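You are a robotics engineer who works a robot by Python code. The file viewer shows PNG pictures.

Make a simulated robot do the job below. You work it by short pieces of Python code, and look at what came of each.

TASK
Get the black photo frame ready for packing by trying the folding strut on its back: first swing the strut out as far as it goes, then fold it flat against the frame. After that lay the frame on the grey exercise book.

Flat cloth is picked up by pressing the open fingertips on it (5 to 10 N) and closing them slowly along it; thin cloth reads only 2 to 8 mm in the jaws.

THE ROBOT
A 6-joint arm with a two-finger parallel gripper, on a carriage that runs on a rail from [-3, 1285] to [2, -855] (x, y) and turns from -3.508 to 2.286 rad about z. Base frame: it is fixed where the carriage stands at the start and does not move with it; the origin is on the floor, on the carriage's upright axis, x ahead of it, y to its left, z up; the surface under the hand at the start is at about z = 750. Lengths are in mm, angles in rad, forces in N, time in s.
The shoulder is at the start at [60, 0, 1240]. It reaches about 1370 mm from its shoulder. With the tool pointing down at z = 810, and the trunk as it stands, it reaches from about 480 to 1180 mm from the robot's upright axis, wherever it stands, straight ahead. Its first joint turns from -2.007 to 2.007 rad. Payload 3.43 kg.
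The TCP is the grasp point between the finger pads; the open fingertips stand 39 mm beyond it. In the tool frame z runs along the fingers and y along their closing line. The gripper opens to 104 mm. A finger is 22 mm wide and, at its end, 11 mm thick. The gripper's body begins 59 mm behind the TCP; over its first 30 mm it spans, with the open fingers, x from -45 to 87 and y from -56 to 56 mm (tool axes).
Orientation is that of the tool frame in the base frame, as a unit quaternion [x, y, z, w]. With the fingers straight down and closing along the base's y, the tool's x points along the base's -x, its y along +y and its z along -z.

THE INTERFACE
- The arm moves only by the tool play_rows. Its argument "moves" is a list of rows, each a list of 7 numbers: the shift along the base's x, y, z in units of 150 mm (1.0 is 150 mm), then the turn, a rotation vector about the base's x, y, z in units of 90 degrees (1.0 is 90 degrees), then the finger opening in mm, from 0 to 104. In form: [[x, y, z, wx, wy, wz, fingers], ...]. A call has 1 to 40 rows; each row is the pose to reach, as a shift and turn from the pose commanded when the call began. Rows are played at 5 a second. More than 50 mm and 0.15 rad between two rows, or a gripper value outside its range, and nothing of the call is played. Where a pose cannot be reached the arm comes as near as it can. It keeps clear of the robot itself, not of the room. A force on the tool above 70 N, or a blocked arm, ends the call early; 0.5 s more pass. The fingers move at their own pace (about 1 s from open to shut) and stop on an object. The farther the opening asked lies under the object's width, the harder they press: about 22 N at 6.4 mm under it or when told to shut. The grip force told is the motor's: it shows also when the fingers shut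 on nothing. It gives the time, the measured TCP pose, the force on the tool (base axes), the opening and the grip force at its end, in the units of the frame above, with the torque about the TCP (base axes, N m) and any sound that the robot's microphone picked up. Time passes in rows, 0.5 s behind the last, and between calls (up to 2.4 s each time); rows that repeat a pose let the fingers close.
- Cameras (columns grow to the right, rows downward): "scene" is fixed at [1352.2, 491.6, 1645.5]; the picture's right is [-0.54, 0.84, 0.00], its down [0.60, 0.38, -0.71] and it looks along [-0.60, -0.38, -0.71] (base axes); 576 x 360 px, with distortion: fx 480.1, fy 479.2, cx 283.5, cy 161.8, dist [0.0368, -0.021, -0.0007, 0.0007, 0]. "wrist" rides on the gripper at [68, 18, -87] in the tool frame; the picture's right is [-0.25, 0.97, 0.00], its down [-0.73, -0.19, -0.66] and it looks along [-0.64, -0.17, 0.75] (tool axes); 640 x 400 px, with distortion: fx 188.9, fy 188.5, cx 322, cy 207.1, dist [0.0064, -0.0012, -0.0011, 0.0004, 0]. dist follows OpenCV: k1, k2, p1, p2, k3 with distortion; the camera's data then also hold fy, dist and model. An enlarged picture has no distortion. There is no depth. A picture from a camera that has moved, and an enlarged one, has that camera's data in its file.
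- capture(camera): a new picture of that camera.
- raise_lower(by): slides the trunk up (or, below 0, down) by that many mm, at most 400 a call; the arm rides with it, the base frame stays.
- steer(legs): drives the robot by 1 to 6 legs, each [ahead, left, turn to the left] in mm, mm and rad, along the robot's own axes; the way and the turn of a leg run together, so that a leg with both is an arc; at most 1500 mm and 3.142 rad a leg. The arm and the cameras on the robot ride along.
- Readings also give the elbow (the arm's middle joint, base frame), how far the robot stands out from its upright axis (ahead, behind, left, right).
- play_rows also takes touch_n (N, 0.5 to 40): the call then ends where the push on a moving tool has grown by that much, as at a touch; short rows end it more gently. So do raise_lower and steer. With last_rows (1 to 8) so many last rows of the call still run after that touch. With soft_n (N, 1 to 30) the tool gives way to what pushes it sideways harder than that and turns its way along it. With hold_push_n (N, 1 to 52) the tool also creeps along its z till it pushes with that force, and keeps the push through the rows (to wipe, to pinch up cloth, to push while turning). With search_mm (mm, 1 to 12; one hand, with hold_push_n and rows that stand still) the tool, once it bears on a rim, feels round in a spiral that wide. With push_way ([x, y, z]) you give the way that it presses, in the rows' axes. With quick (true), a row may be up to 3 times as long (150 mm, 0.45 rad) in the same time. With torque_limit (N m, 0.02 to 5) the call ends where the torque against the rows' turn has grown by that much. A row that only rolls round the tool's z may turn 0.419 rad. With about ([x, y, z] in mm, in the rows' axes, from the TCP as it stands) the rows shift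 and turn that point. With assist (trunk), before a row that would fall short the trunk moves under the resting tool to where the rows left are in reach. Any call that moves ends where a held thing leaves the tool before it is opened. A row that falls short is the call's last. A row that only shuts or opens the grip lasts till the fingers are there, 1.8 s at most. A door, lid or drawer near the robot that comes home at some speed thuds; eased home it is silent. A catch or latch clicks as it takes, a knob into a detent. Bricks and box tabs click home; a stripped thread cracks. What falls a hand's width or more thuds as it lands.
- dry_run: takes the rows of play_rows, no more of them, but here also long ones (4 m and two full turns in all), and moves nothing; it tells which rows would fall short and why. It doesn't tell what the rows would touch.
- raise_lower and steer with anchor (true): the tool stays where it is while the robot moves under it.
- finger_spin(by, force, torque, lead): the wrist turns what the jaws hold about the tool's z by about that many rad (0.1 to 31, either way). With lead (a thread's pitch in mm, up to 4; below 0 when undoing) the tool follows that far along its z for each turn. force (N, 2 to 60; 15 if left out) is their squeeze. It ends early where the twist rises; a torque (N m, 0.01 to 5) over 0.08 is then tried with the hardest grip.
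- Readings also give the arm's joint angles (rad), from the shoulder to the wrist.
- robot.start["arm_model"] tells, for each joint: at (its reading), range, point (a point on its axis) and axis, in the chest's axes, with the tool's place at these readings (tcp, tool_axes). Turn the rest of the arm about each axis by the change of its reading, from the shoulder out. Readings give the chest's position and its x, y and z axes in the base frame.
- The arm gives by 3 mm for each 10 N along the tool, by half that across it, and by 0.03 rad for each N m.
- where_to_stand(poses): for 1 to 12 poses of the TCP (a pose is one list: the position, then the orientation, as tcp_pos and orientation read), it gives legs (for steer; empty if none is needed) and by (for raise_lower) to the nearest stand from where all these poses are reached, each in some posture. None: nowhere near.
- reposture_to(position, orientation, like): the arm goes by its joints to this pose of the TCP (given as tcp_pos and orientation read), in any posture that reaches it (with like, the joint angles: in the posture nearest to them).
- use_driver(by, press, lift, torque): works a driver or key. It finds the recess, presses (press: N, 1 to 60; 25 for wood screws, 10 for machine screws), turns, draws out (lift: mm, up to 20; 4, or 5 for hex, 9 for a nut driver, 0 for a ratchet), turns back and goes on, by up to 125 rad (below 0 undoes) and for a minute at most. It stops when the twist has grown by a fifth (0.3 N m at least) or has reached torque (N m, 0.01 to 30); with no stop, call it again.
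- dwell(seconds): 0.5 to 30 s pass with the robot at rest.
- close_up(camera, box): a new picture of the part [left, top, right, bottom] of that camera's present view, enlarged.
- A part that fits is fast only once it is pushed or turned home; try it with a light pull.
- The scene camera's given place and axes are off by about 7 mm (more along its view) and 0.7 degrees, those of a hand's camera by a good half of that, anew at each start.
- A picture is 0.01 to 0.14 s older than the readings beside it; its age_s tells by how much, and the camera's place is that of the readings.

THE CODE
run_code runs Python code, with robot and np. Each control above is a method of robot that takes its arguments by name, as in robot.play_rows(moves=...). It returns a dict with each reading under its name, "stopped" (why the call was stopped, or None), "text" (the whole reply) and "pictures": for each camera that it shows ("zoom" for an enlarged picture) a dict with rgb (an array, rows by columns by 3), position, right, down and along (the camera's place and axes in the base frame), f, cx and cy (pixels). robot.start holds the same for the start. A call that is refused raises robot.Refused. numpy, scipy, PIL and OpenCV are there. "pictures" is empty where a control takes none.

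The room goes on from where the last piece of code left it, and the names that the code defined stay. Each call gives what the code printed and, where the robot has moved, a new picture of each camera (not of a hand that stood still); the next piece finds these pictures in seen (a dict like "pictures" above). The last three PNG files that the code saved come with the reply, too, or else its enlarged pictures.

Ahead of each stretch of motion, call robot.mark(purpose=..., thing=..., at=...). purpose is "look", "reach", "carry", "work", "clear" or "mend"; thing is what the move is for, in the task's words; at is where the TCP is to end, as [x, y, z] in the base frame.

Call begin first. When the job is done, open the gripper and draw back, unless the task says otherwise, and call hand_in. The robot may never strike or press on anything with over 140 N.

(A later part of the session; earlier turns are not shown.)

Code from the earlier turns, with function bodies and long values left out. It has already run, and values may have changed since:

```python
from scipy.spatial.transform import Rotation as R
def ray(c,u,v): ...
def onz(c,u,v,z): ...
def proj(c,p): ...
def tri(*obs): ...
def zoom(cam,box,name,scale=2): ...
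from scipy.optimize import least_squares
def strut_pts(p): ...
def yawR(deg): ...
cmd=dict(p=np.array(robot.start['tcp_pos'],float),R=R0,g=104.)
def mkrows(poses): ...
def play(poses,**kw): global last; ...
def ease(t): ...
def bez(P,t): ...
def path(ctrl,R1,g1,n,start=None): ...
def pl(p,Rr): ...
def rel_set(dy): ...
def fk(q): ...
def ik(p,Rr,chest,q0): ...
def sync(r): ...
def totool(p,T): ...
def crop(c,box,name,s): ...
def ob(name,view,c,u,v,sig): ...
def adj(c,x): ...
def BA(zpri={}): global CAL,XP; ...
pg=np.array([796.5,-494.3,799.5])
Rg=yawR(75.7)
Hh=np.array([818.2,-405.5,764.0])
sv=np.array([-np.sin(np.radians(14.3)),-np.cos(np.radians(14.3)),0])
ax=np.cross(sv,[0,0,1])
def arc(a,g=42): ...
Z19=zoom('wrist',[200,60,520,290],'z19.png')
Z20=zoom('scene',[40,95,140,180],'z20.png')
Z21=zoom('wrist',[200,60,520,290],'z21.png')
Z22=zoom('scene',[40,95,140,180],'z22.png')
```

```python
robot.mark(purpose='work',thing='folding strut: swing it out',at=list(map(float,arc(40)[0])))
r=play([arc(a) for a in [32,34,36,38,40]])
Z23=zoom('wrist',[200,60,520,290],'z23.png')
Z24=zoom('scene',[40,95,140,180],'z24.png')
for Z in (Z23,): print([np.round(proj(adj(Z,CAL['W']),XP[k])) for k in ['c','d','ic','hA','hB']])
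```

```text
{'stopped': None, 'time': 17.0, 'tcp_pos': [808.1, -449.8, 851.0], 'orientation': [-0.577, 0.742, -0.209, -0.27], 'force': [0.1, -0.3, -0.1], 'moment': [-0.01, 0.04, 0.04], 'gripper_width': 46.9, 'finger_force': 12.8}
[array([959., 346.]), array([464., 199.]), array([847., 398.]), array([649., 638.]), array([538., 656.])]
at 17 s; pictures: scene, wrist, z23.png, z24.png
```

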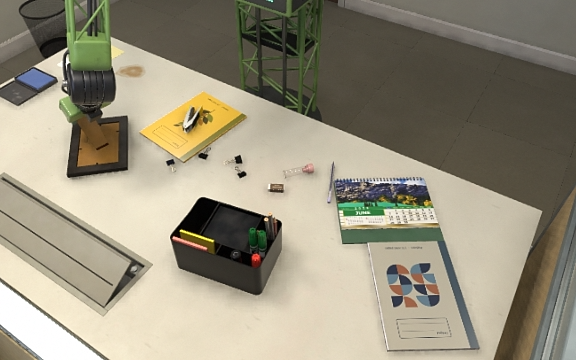

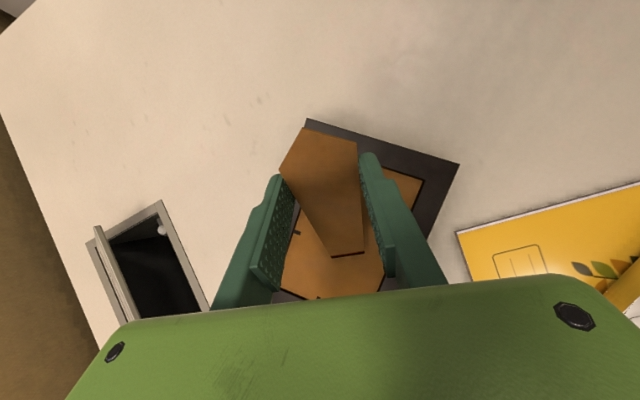

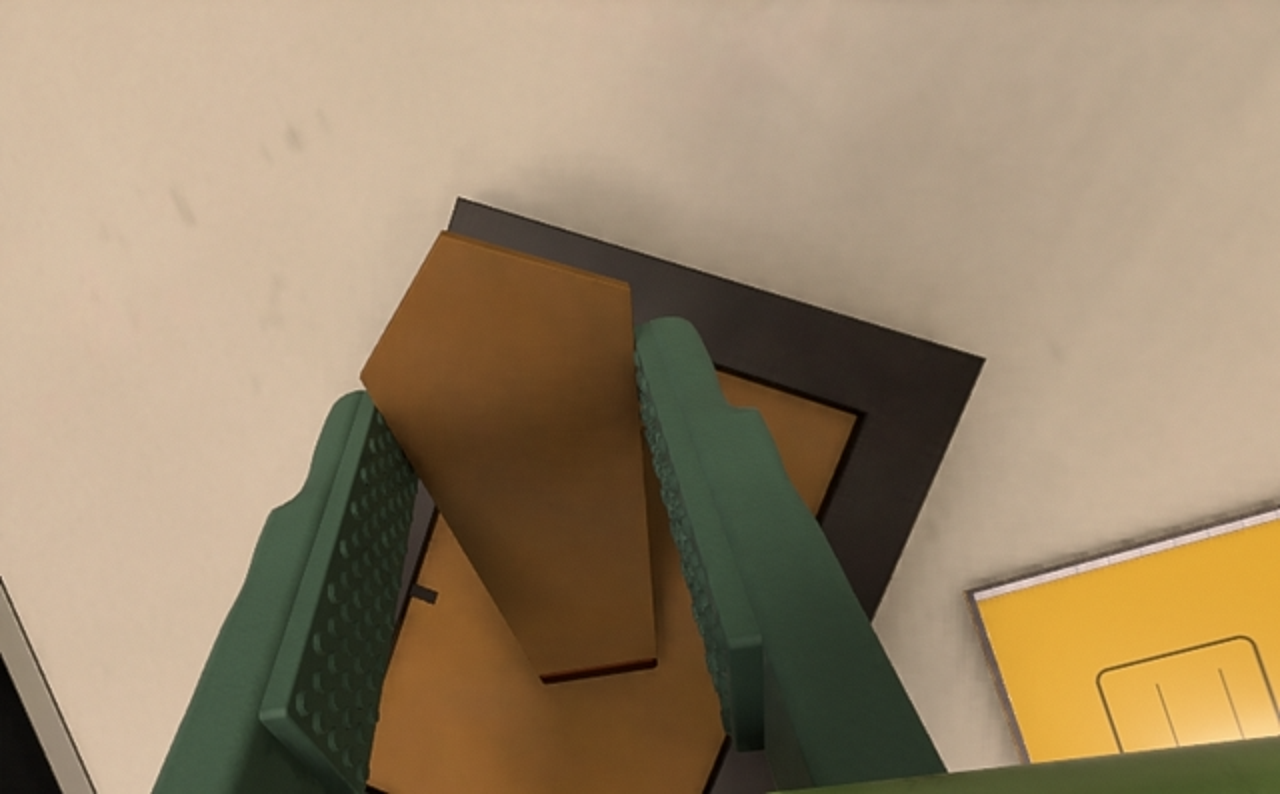

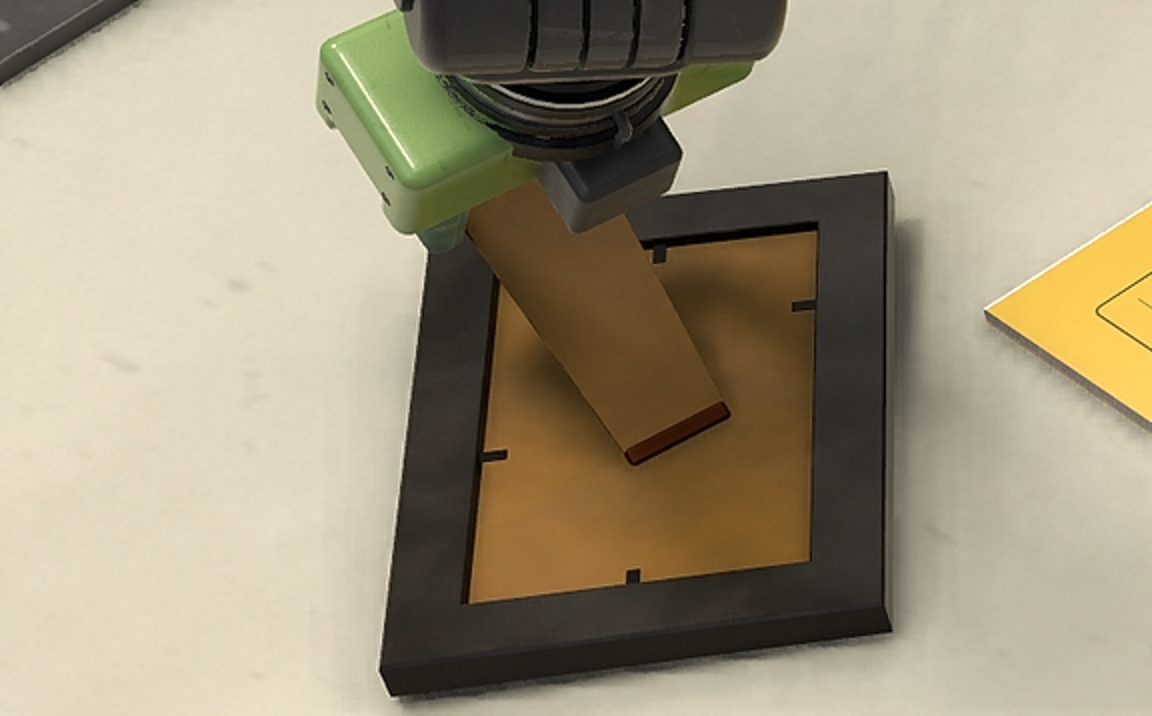

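```python
def fitpose(obs,c0=None):
    c0=Hh if c0 is None else c0
    def f(x):
        rr=R.from_rotvec(x[3:]);return np.concatenate([proj(c,c0+x[:3]+rr.apply((XP[k] if isinstance(k,str) else k)-c0))-uv for c,k,uv in obs])
    s=least_squares(f,np.zeros(6),x_scale=[1,1,1,.01,.01,.01]);return s.x,np.round(s.fun,1)
def mk(Z,cal,d): 
    c=adj(Z,CAL[cal]);return [(c,k,np.array(uv)) for k,uv in d.items()]
for nm,fo,so in [
 ('20',mk(Z20,'S',dict(a=(878,595),b=(376,669),c=(881,182),ia=(804,554),ib=(457,604),ic=(813,232),abot=(887,622),bbot=(388,697)))+mk(Z19,'W',dict(c=(1018,345),d=(422,146),ic=(884,404))),mk(Z19,'W',dict(tip=(442,240),sL=(631,290),sR=(360,380),hA=(652,643),hB=(541,661)))+mk(Z20,'S',dict(hA=(720,410),hB=(624,460)))),
 ('30',mk(Z22,'S',dict(a=(876,597),b=(375,666),c=(886,182),ia=(804,556),ib=(457,602),ic=(817,232),abot=(885,624),bbot=(387,694)))+mk(Z21,'W',dict(c=(990,342),d=(444,166),ic=(868,398))),mk(Z21,'W',dict(tip=(442,239),sL=(631,290),sR=(360,380),hA=(652,642),hB=(541,660)))+mk(Z22,'S',dict(hA=(722,410),hB=(625,460)))),
 ('40',mk(Z24,'S',dict(a=(884,604),b=(380,668),c=(888,171),ia=(811,560),ib=(461,603),ic=(819,221),abot=(892,631),bbot=(391,696)))+mk(Z23,'W',dict(c=(986,359),d=(458,197),ic=(868,413))),mk(Z23,'W',dict(tip=(442,234),sL=(630,287),sR=(360,378),hA=(656,662),hB=(542,680)))+mk(Z24,'S',dict(hA=(726,408),hB=(629,457))))]:
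    xf,e=fitpose(fo);xs,e2=fitpose(so)
    print(nm,'frame',xf[:3],np.degrees(xf[3:]),abs(e).max(),'strut',xs[:3],np.degrees(xs[3:]),abs(e2).max(),'rel',7.1+np.degrees((R.from_rotvec(xf[3:]).inv()*R.from_rotvec(xs[3:])).as_rotvec()@ax))
```

```text
20 frame [-1.29  -1.757 -0.543] [-0.469  0.134  0.495] 2.1 strut [-0.7   -1.671 -0.384] [-20.111   4.712   0.587] 1.4 rel 27.266156641256316
30 frame [-1.313 -0.308  0.515] [-0.405  0.231 -0.316] 3.2 strut [-1.086 -0.4   -0.053] [-30.526   7.568  -0.164] 2.2 rel 38.09879640675874
40 frame [0.667 5.221 6.093] [-2.745  0.89  -0.051] 2.4 strut [0.973 5.006 5.197] [-36.645   9.254   0.201] 1.2 rel 42.01593686420374
at 17 s; pictures: none, as the robot has not moved
```

```python
robot.mark(purpose='work',thing='folding strut: fold it flat',at=list(map(float,arc(-2.5)[0])))
r=play([arc(40-42.5*ease(i/16)) for i in range(1,17)])
Z25=zoom('wrist',[200,60,520,290],'z25.png')
Z26=zoom('scene',[40,95,140,180],'z26.png')
```

```text
{'stopped': None, 'time': 20.4, 'tcp_pos': [795.8, -495.4, 795.5], 'orientation': [-0.615, 0.788, 0.014, 0.021], 'force': [-0.1, -1.2, 0.3], 'moment': [-0.03, -0.11, -0.05], 'gripper_width': 46.9, 'finger_force': 12.5}
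at 20 s; pictures: scene, wrist, z25.png, z26.png
```

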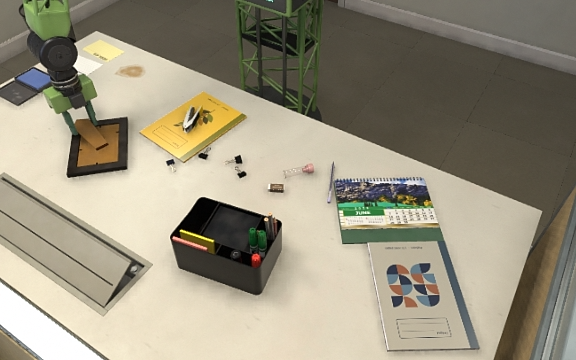

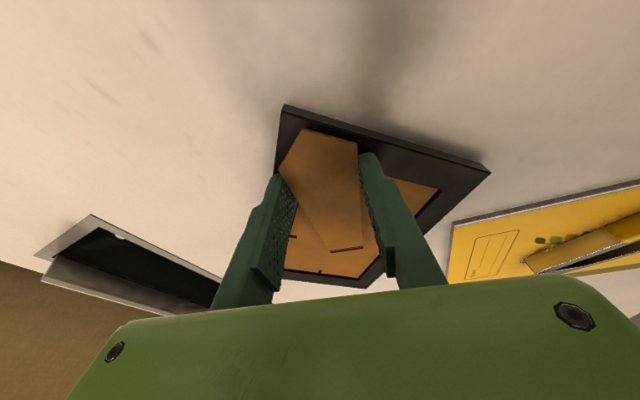

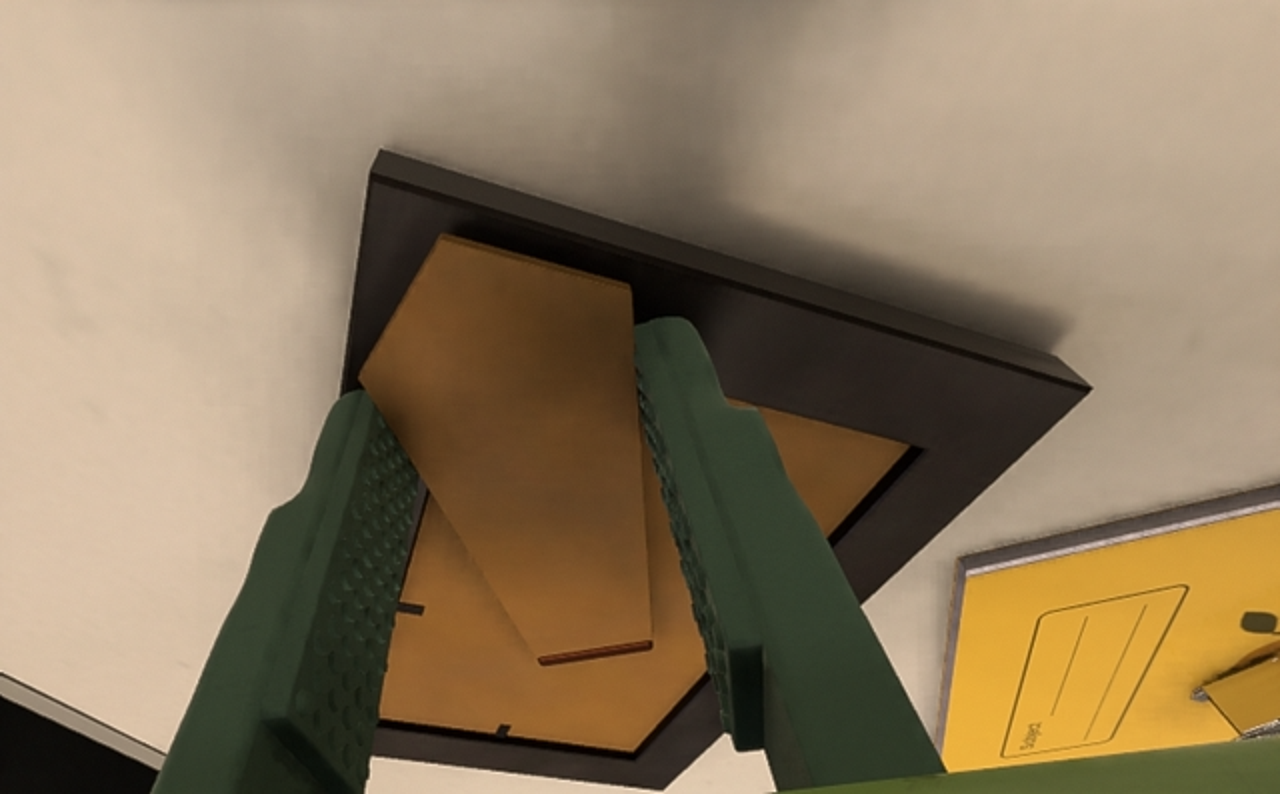

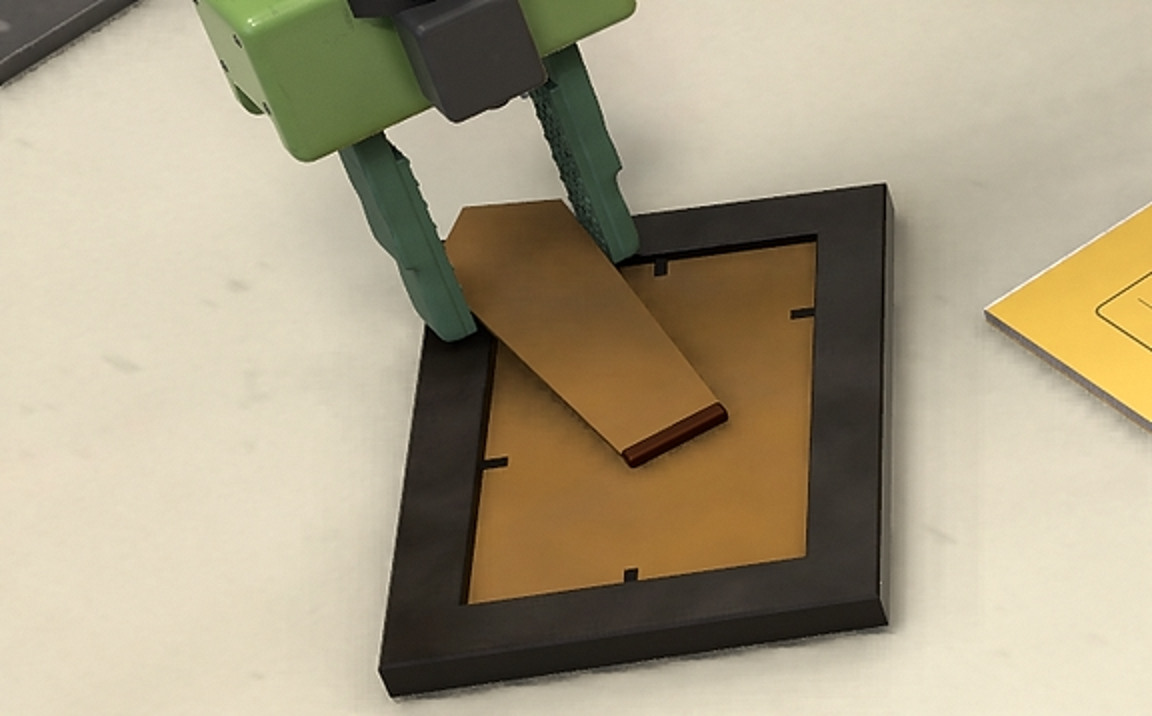

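```python
robot.mark(purpose='work',thing='folding strut: press it flat',at=[795,-500,795])
p0,Rc=cmd['p'].copy(),cmd['R']
r=play([(p0,Rc,53),(p0+[0,0,2],Rc,53),(np.array([796,-496,804]),Rg,53),(np.array([795.5,-498,811]),Rg,53),(np.array([795,-499.5,813]),Rg,38),(np.array([795,-500,812]),Rg,26)])
if not r['stopped']:
    r=play([(np.array([795,-500,z]),Rg,26) for z in [808,804,801,799,797.5,796,794.5,793,791.5,790]],touch_n=4)
T3=(np.array(r['tcp_pos']),R.from_quat(r['orientation']))
Z27=zoom('wrist',[200,60,520,290],'z27.png')
Z28=zoom('wrist',[250,95,420,205],'z28.png')
Z29=zoom('scene',[40,95,140,180],'z29.png')
```

```text
{'stopped': None, 'time': 22.0, 'tcp_pos': [795.6, -499.6, 812.6], 'orientation': [-0.614, 0.789, 0.001, 0.002], 'force': [-0.5, -0.1, 0.6], 'moment': [-0.01, 0.01, 0.0], 'gripper_width': 25.7, 'finger_force': 0.0}
{'stopped': "stopped in row 10: the force on the tool changed by as much as was asked; the commanded pose now lies on the row's line, as far along as the tool got", 'time': 24.7, 'tcp_pos': [793.7, -499.7, 790.2], 'orientation': [-0.614, 0.789, 0.001, 0.002], 'force': [-1.0, -0.7, 1.3], 'moment': [-0.01, 0.03, 0.04], 'gripper_width': 25.7, 'finger_force': 0.1}
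at 25 s; pictures: scene, wrist, z27.png, z28.png, z29.png
```

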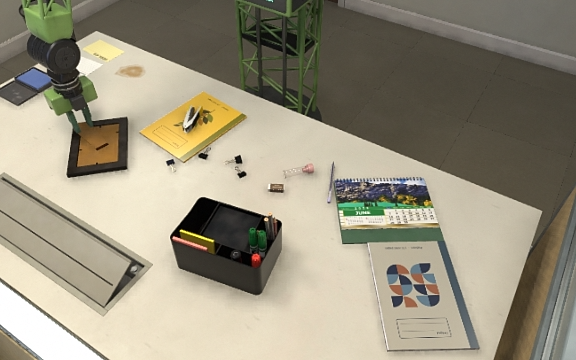

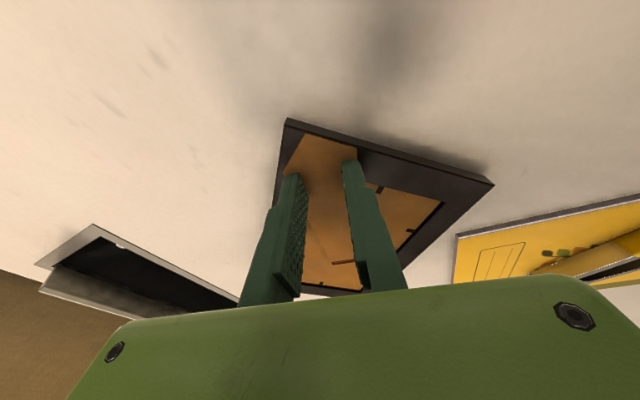

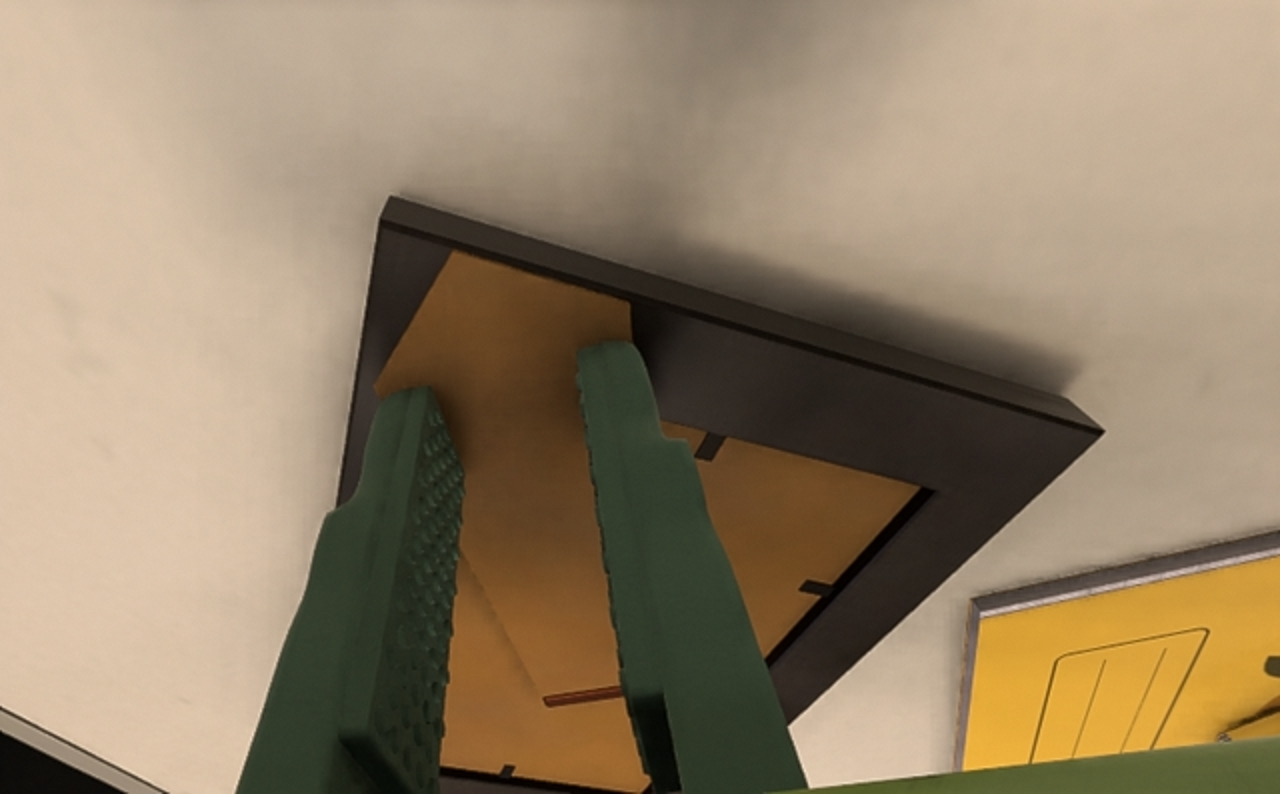

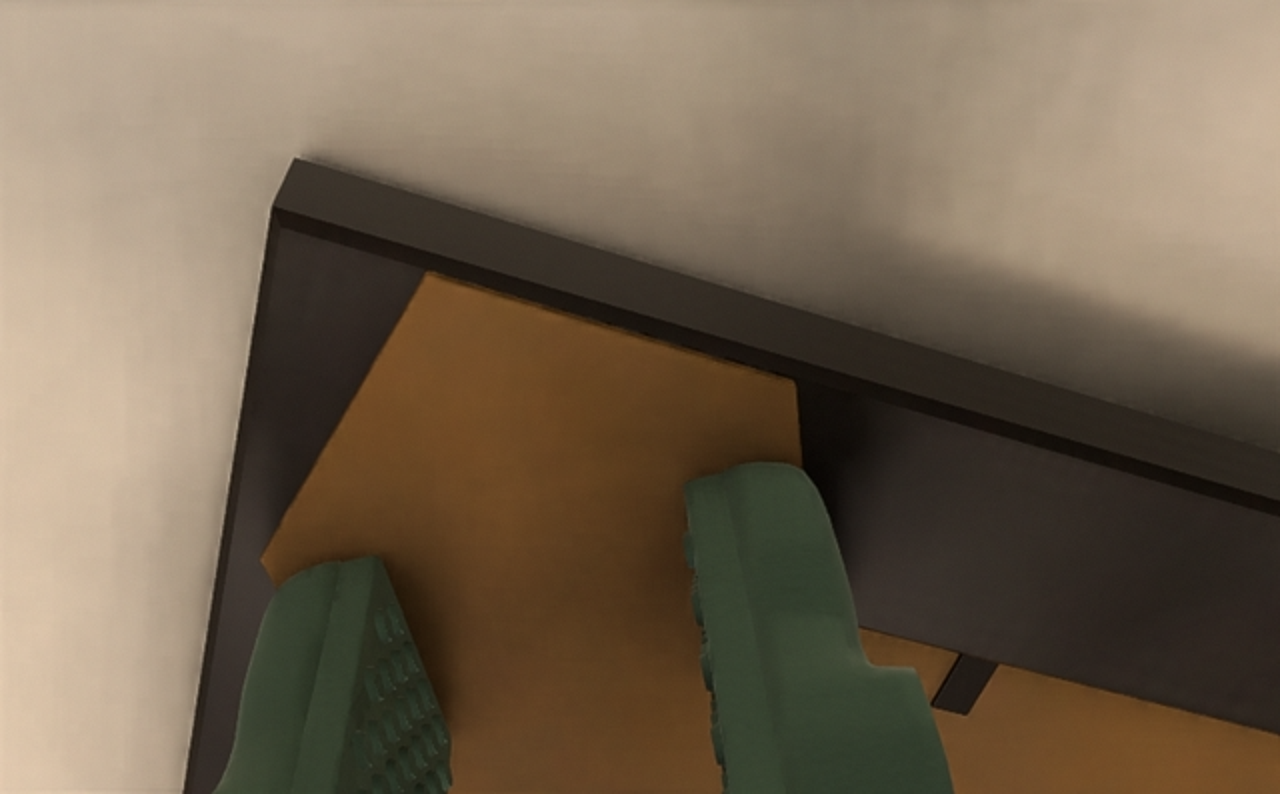

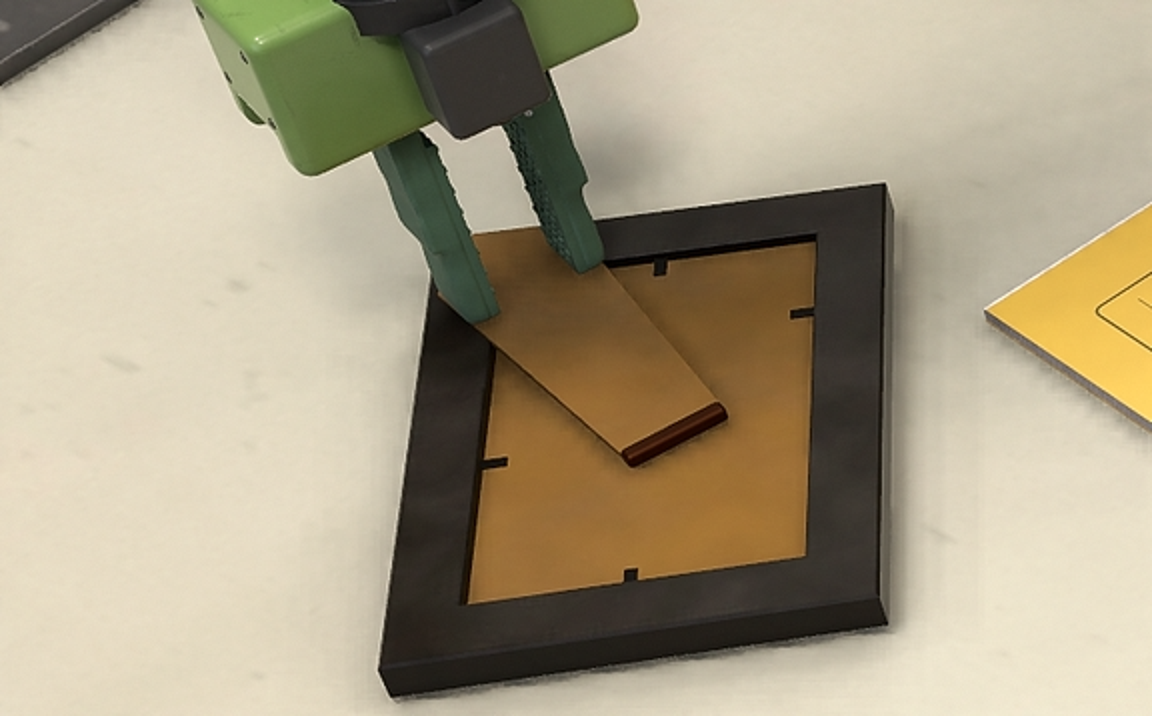

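```python
xf,e=fitpose(mk(Z29,'S',dict(a=(879,598),b=(379,668),c=(886,183),ia=(806,557),ib=(459,604),ic=(818,234),abot=(888,624),bbot=(391,696)))+mk(Z27,'W',dict(c=(1106,432),d=(379,219),ic=(939,489))))
print(xf[:3],np.degrees(xf[3:]),e)
F={k:Hh+xf[:3]+R.from_rotvec(xf[3:]).apply(XP[k]-Hh) for k in ['a','b','c','d','ia','ib','ic']}
Lv=F['a']-F['c']+F['b']-F['d'];Lv[2]=0;Lv/=np.linalg.norm(Lv);Uv=np.array([Lv[1],-Lv[0],0]);yawF=np.degrees(np.arctan2(Lv[1],Lv[0]))
Cf=(F['a']+F['b']+F['c']+F['d'])/4
rim=(F['a']+F['c']+F['ia']+F['ic'])/4-3*Lv;rim[2]=764.3
print(F,yawF,Cf,rim,(F['ia']-F['a'])@Uv)
for (u,v) in [(452,740),(379,556),(684,484)]:
    o,d=ray(adj(Z28,CAL['W']),u,v);o=totool(o,T3);d=T3[1].inv().apply(d);print(o,o+d*(26-o[2])/d[2])
tilt=R.from_rotvec(np.cross([0,0,-1],Uv)*np.radians(8));Rr=tilt*yawR(yawF);print(Rr.apply([0,0,1]),Uv)
tipo=np.array([1.5,0.8,26])
def rimpose(dz): return rim+[0,0,dz]-Rr.apply(tipo)
P=path([cmd['p']+[0,0,35],rimpose(40),rimpose(7)],Rr,32,12)
print(robot.dry_run(moves=mkrows(P))['text'])
robot.mark(purpose='reach',thing='black photo frame',at=list(map(float,rimpose(-5))))
r=play(P);T4=(np.array(r['tcp_pos']),R.from_quat(r['orientation']))
Z30=zoom('wrist',[130,40,470,290],'z30.png')
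Z31=zoom('wrist',[255,135,395,225],'z31.png')
Z32=zoom('scene',[60,100,160,185],'z32.png')
```

```text
[-1.011  0.047  0.322] [-0.563  0.169  0.231] [-0.1 -1.6 -1.1  0.1 -1.  -2.6 -0.3 -0.6  0.1 -0.1 -1.6 -3.1  0.1  2.1
 -0.3  1.  -0.8 -1.6  3.6  1.8 -2.1 -0.9]
{'a': array([ 832.839, -301.723,  763.679]), 'b': array([ 934.543, -403.525,  763.889]), 'c': array([ 692.946, -440.522,  765.385]), 'd': array([ 794.937, -542.844,  765.622]), 'ia': array([ 832.842, -332.464,  763.944]), 'ib': array([ 903.984, -403.619,  764.751]), 'ic': array([ 723.877, -440.526,  765.376])} 44.8580987448934 [ 813.816 -422.154  764.644] [ 768.5   -380.925  764.3  ] 21.793010759163753
[ 69.033  16.607 -83.54 ] [-11.501 -14.73   26.   ]
[ 69.033  16.607 -83.54 ] [ 10.617 -14.818  26.   ]
[ 69.033  16.607 -83.54 ] [10.657 13.568 26.   ]
[ 0.098 -0.099 -0.99 ] [ 0.705 -0.709  0.   ]
every row is in reach
{'stopped': None, 'time': 27.6, 'tcp_pos': [769.5, -376.6, 798.1], 'orientation': [-0.38, 0.922, -0.063, 0.027], 'force': [-0.5, 0.2, -0.9], 'moment': [-0.01, 0.03, -0.05], 'gripper_width': 31.8, 'finger_force': 0.1}
at 28 s; pictures: scene, wrist, z30.png, z31.png, z32.png
```

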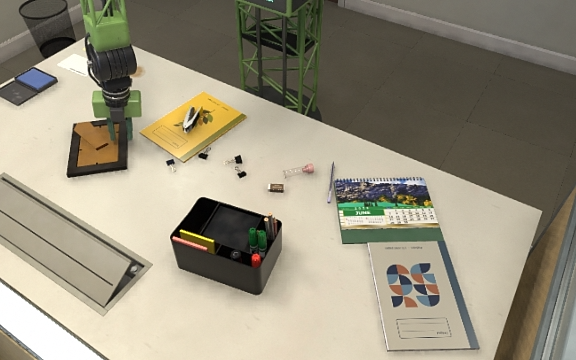

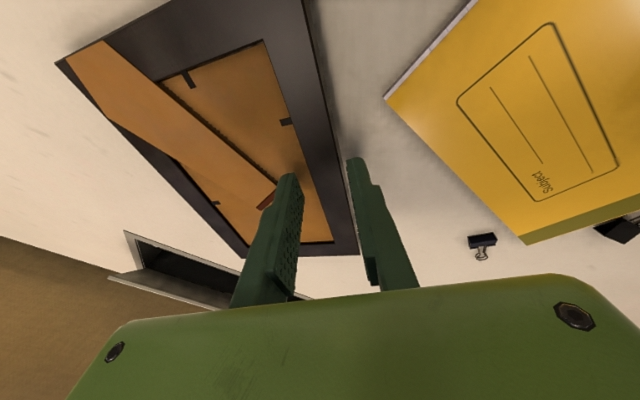

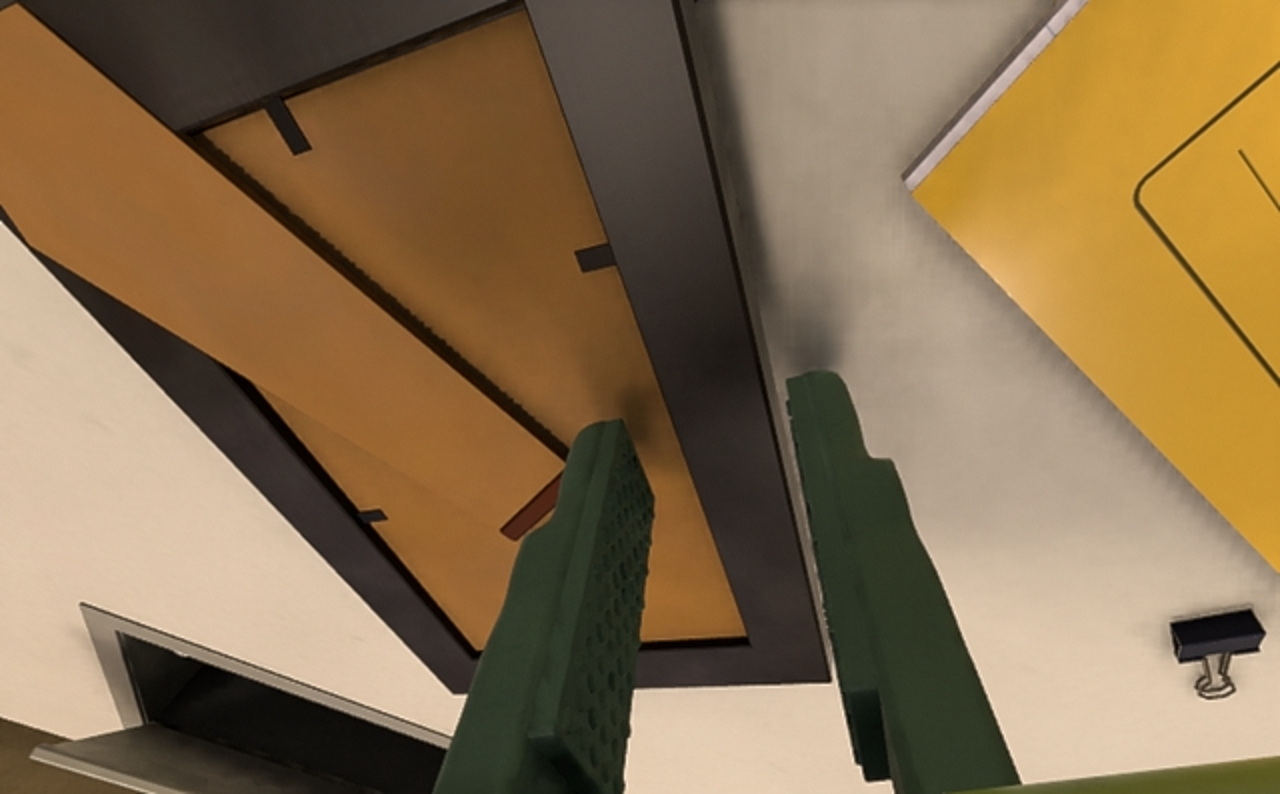

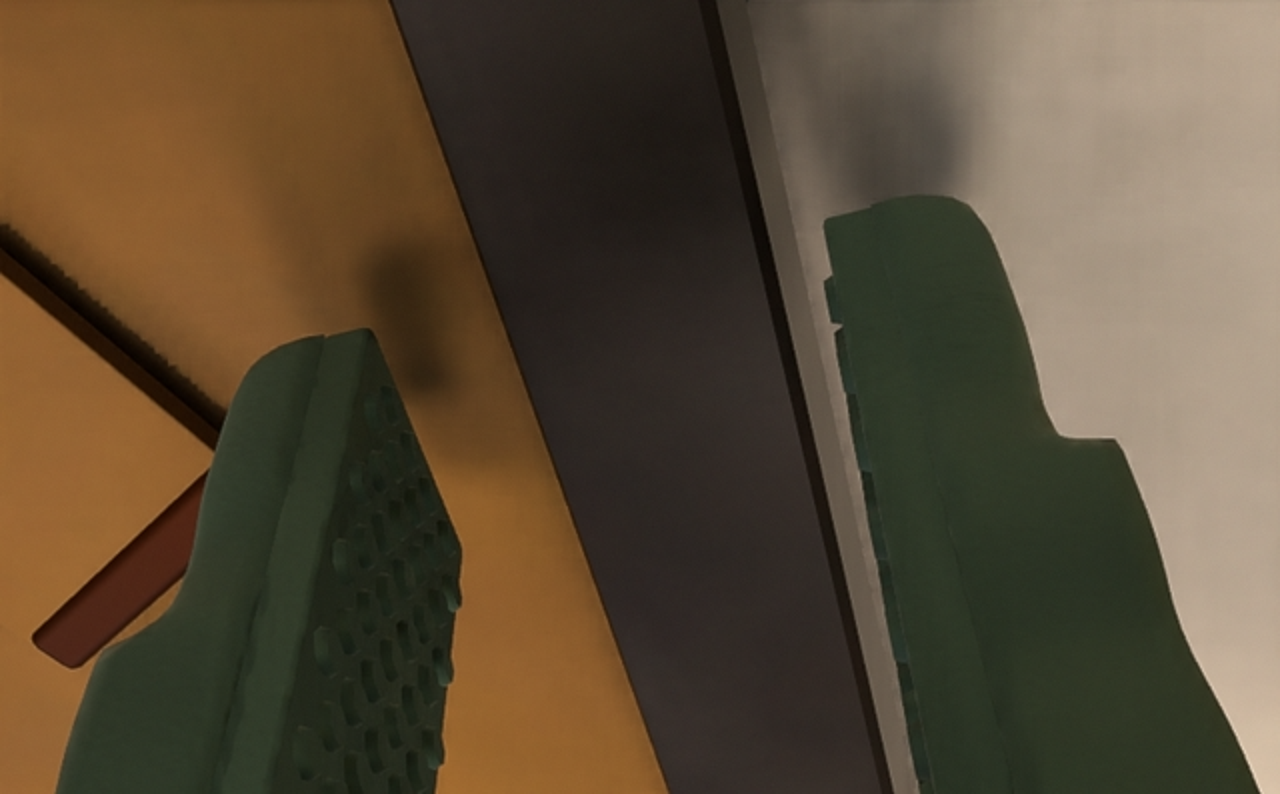

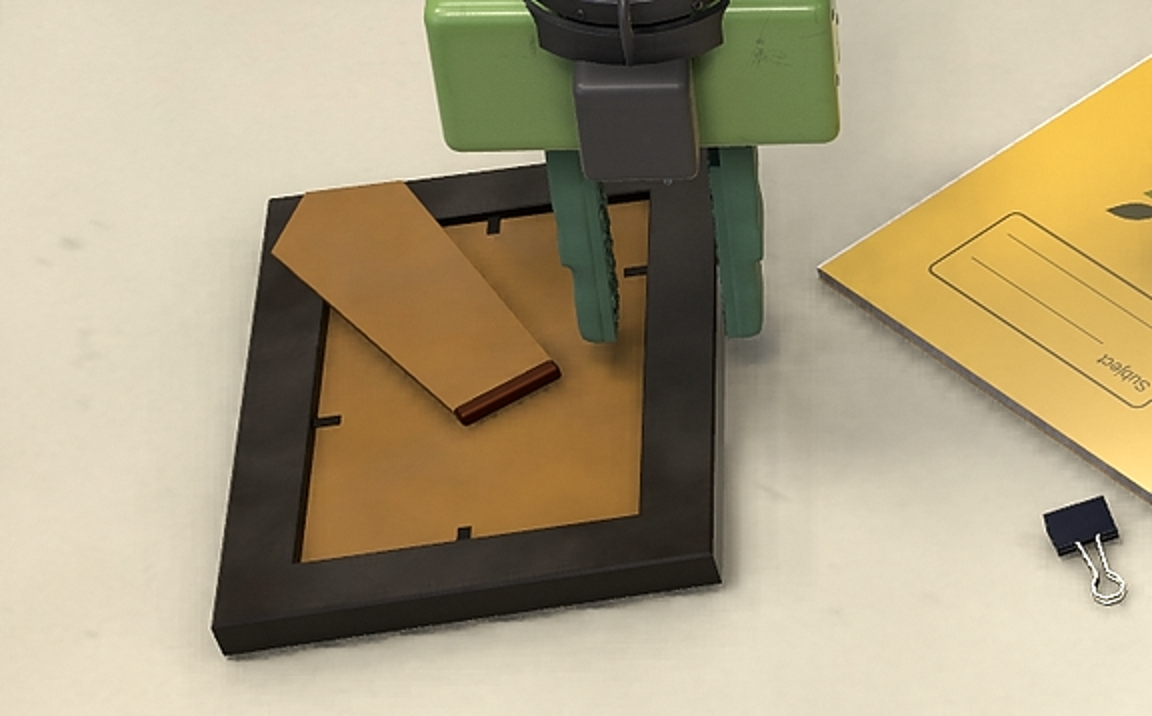

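```python
c=adj(Z31,CAL['W'])
for uv in [(480,260),(610,640),(770,250),(850,620)]:
    p=onz(c,*uv,764.3);print('rim',(p-rim)@Uv,(p-rim)@Lv)
us=[]
for (u,v) in [(462,552),(372,329),(824,221)]:
    o,d=ray(c,u,v);ot=totool(o,T4);dt=T4[1].inv().apply(d);p=o+d*(26-ot[2])/dt[2];print('tip',(p-rim)@Uv,(p-rim)@Lv,p[2]);us.append((p-rim)@Uv)
if us[0]>12.5 and us[2]<-12.5:
    r=play([(rimpose(dz),Rr,32) for dz in [3,0,-2,-3.5,-4.5,-5.5,-6.5,-7.5,-8.5,-9.5]],touch_n=3)
    Z33=zoom('wrist',[255,135,395,225],'z33.png')
    Z34=zoom('scene',[85,115,145,160],'z34.png')
```

```text
rim 10.480270803760424 -8.146844245785399
rim 10.945455931465192 32.46080801595213
rim -11.824284052942607 -4.818814953532321
rim -11.456971226513511 33.12351048454475
tip 16.706477317078505 12.18862565586325 774.5013800808745
tip 16.52698831470145 -9.405120736475459 774.438105760602
tip -16.99169092536849 -9.379976764158963 769.8090690349144
{'stopped': "stopped in row 8: the force on the tool changed by as much as was asked; the commanded pose now lies on the row's line, as far along as the tool got", 'time': 29.7, 'tcp_pos': [768.2, -378.5, 785.5], 'orientation': [-0.38, 0.922, -0.063, 0.027], 'force': [-0.3, -0.3, 0.4], 'moment': [0.03, -0.02, -0.01], 'gripper_width': 31.8, 'finger_force': 0.0}
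at 30 s; pictures: scene, wrist, z33.png, z34.png
```

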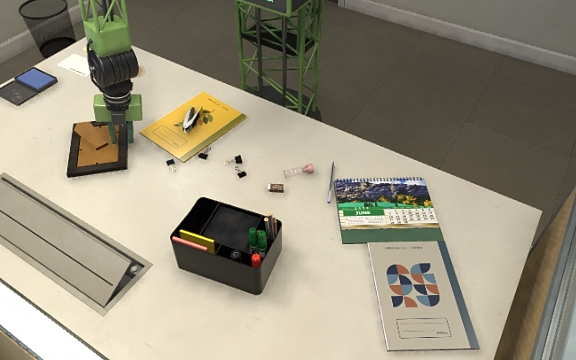

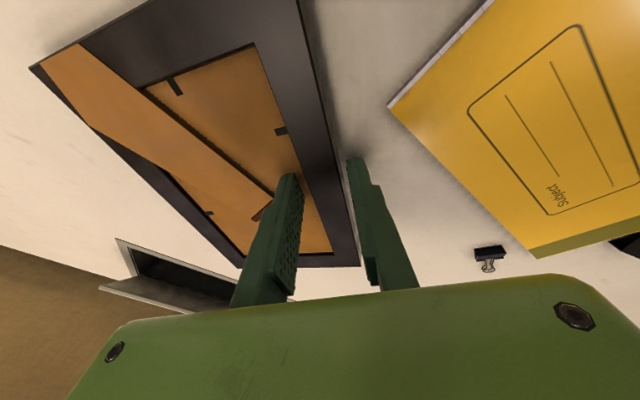

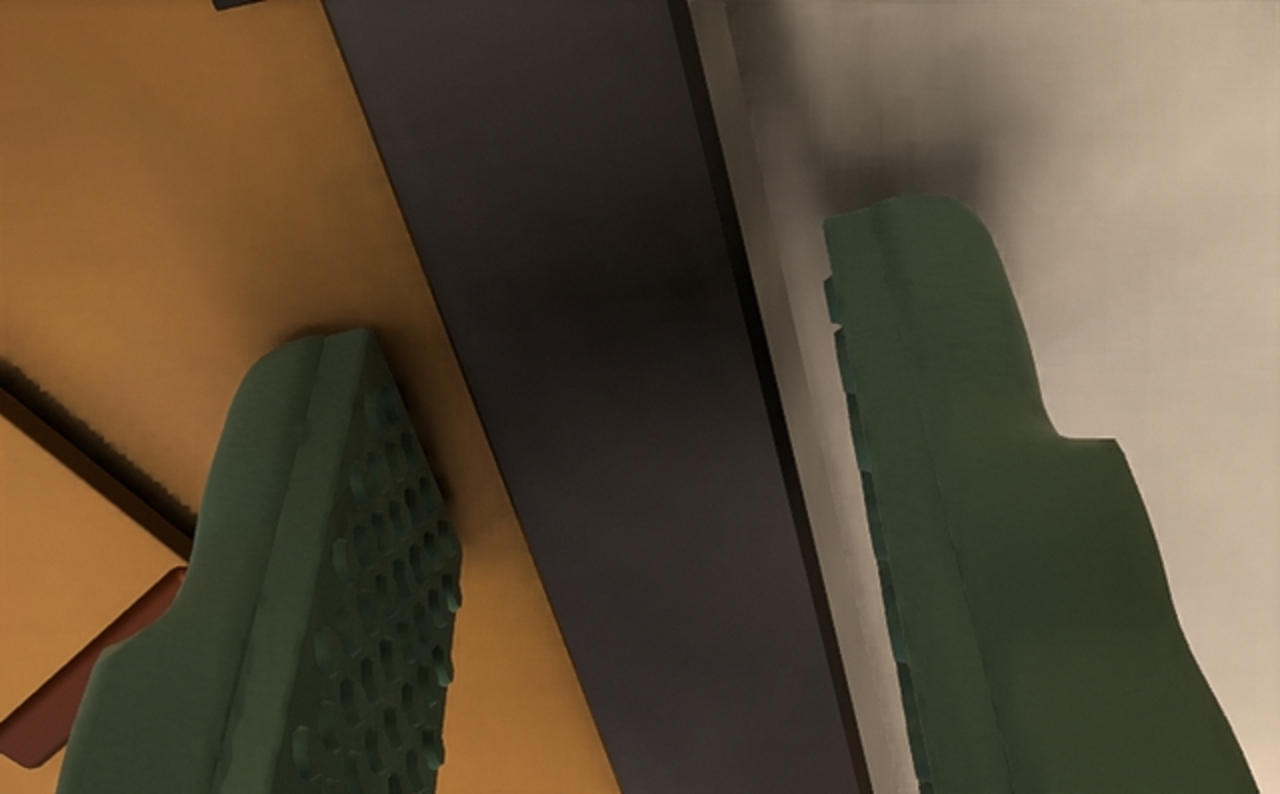

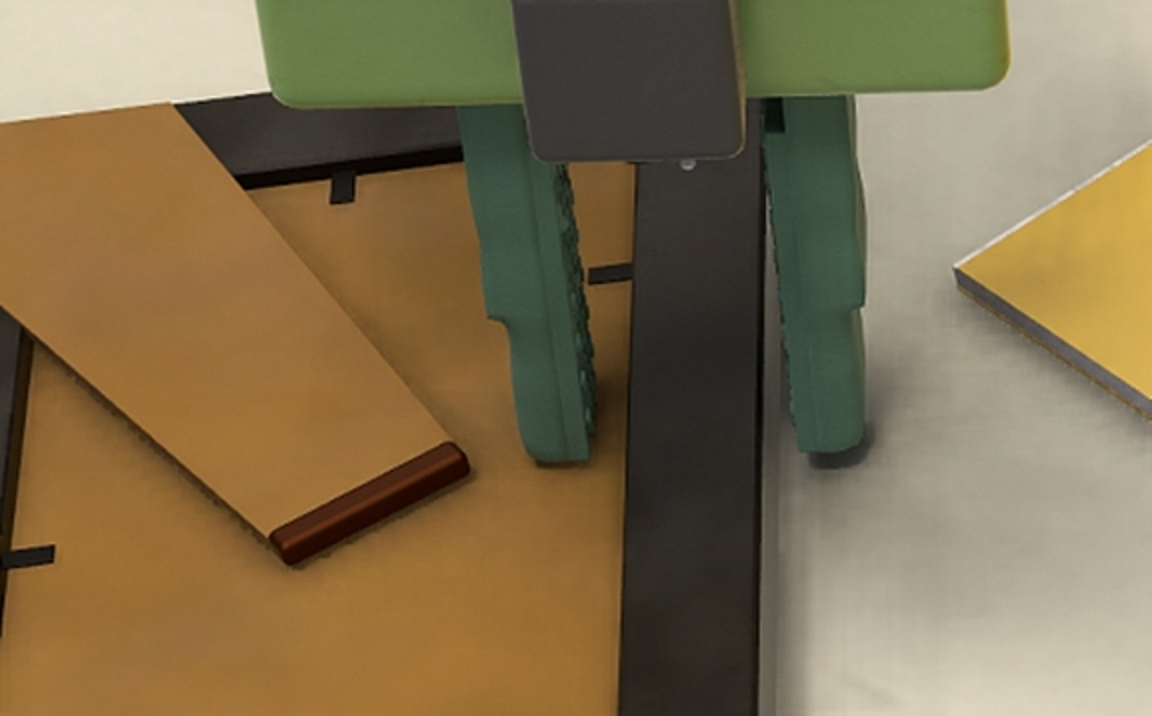

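```python
cmd['R']=Rr
p0=cmd['p'].copy()
r=play([(p0+[0,0,-.3],Rr,27),(p0+[0,0,-.6],Rr,22),(p0+[0,0,-.8],Rr,16),(p0+[0,0,-.8],Rr,0)])
T5=(np.array(r['tcp_pos']),R.from_quat(r['orientation']));pgr=cmd['p'].copy()
Z35=zoom('wrist',[255,135,395,225],'z35.png')
Z36=zoom('scene',[85,115,145,160],'z36.png')
Z37=zoom('wrist',[0,0,440,300],'z37.png')
```

```text
{'stopped': None, 'time': 31.1, 'tcp_pos': [768.4, -378.5, 785.4], 'orientation': [-0.38, 0.922, -0.064, 0.028], 'force': [-0.1, 1.0, 0.0], 'moment': [0.0, -0.03, -0.03], 'gripper_width': 22.4, 'finger_force': 20.7}
at 31 s; pictures: scene, wrist, z35.png, z36.png, z37.png
```

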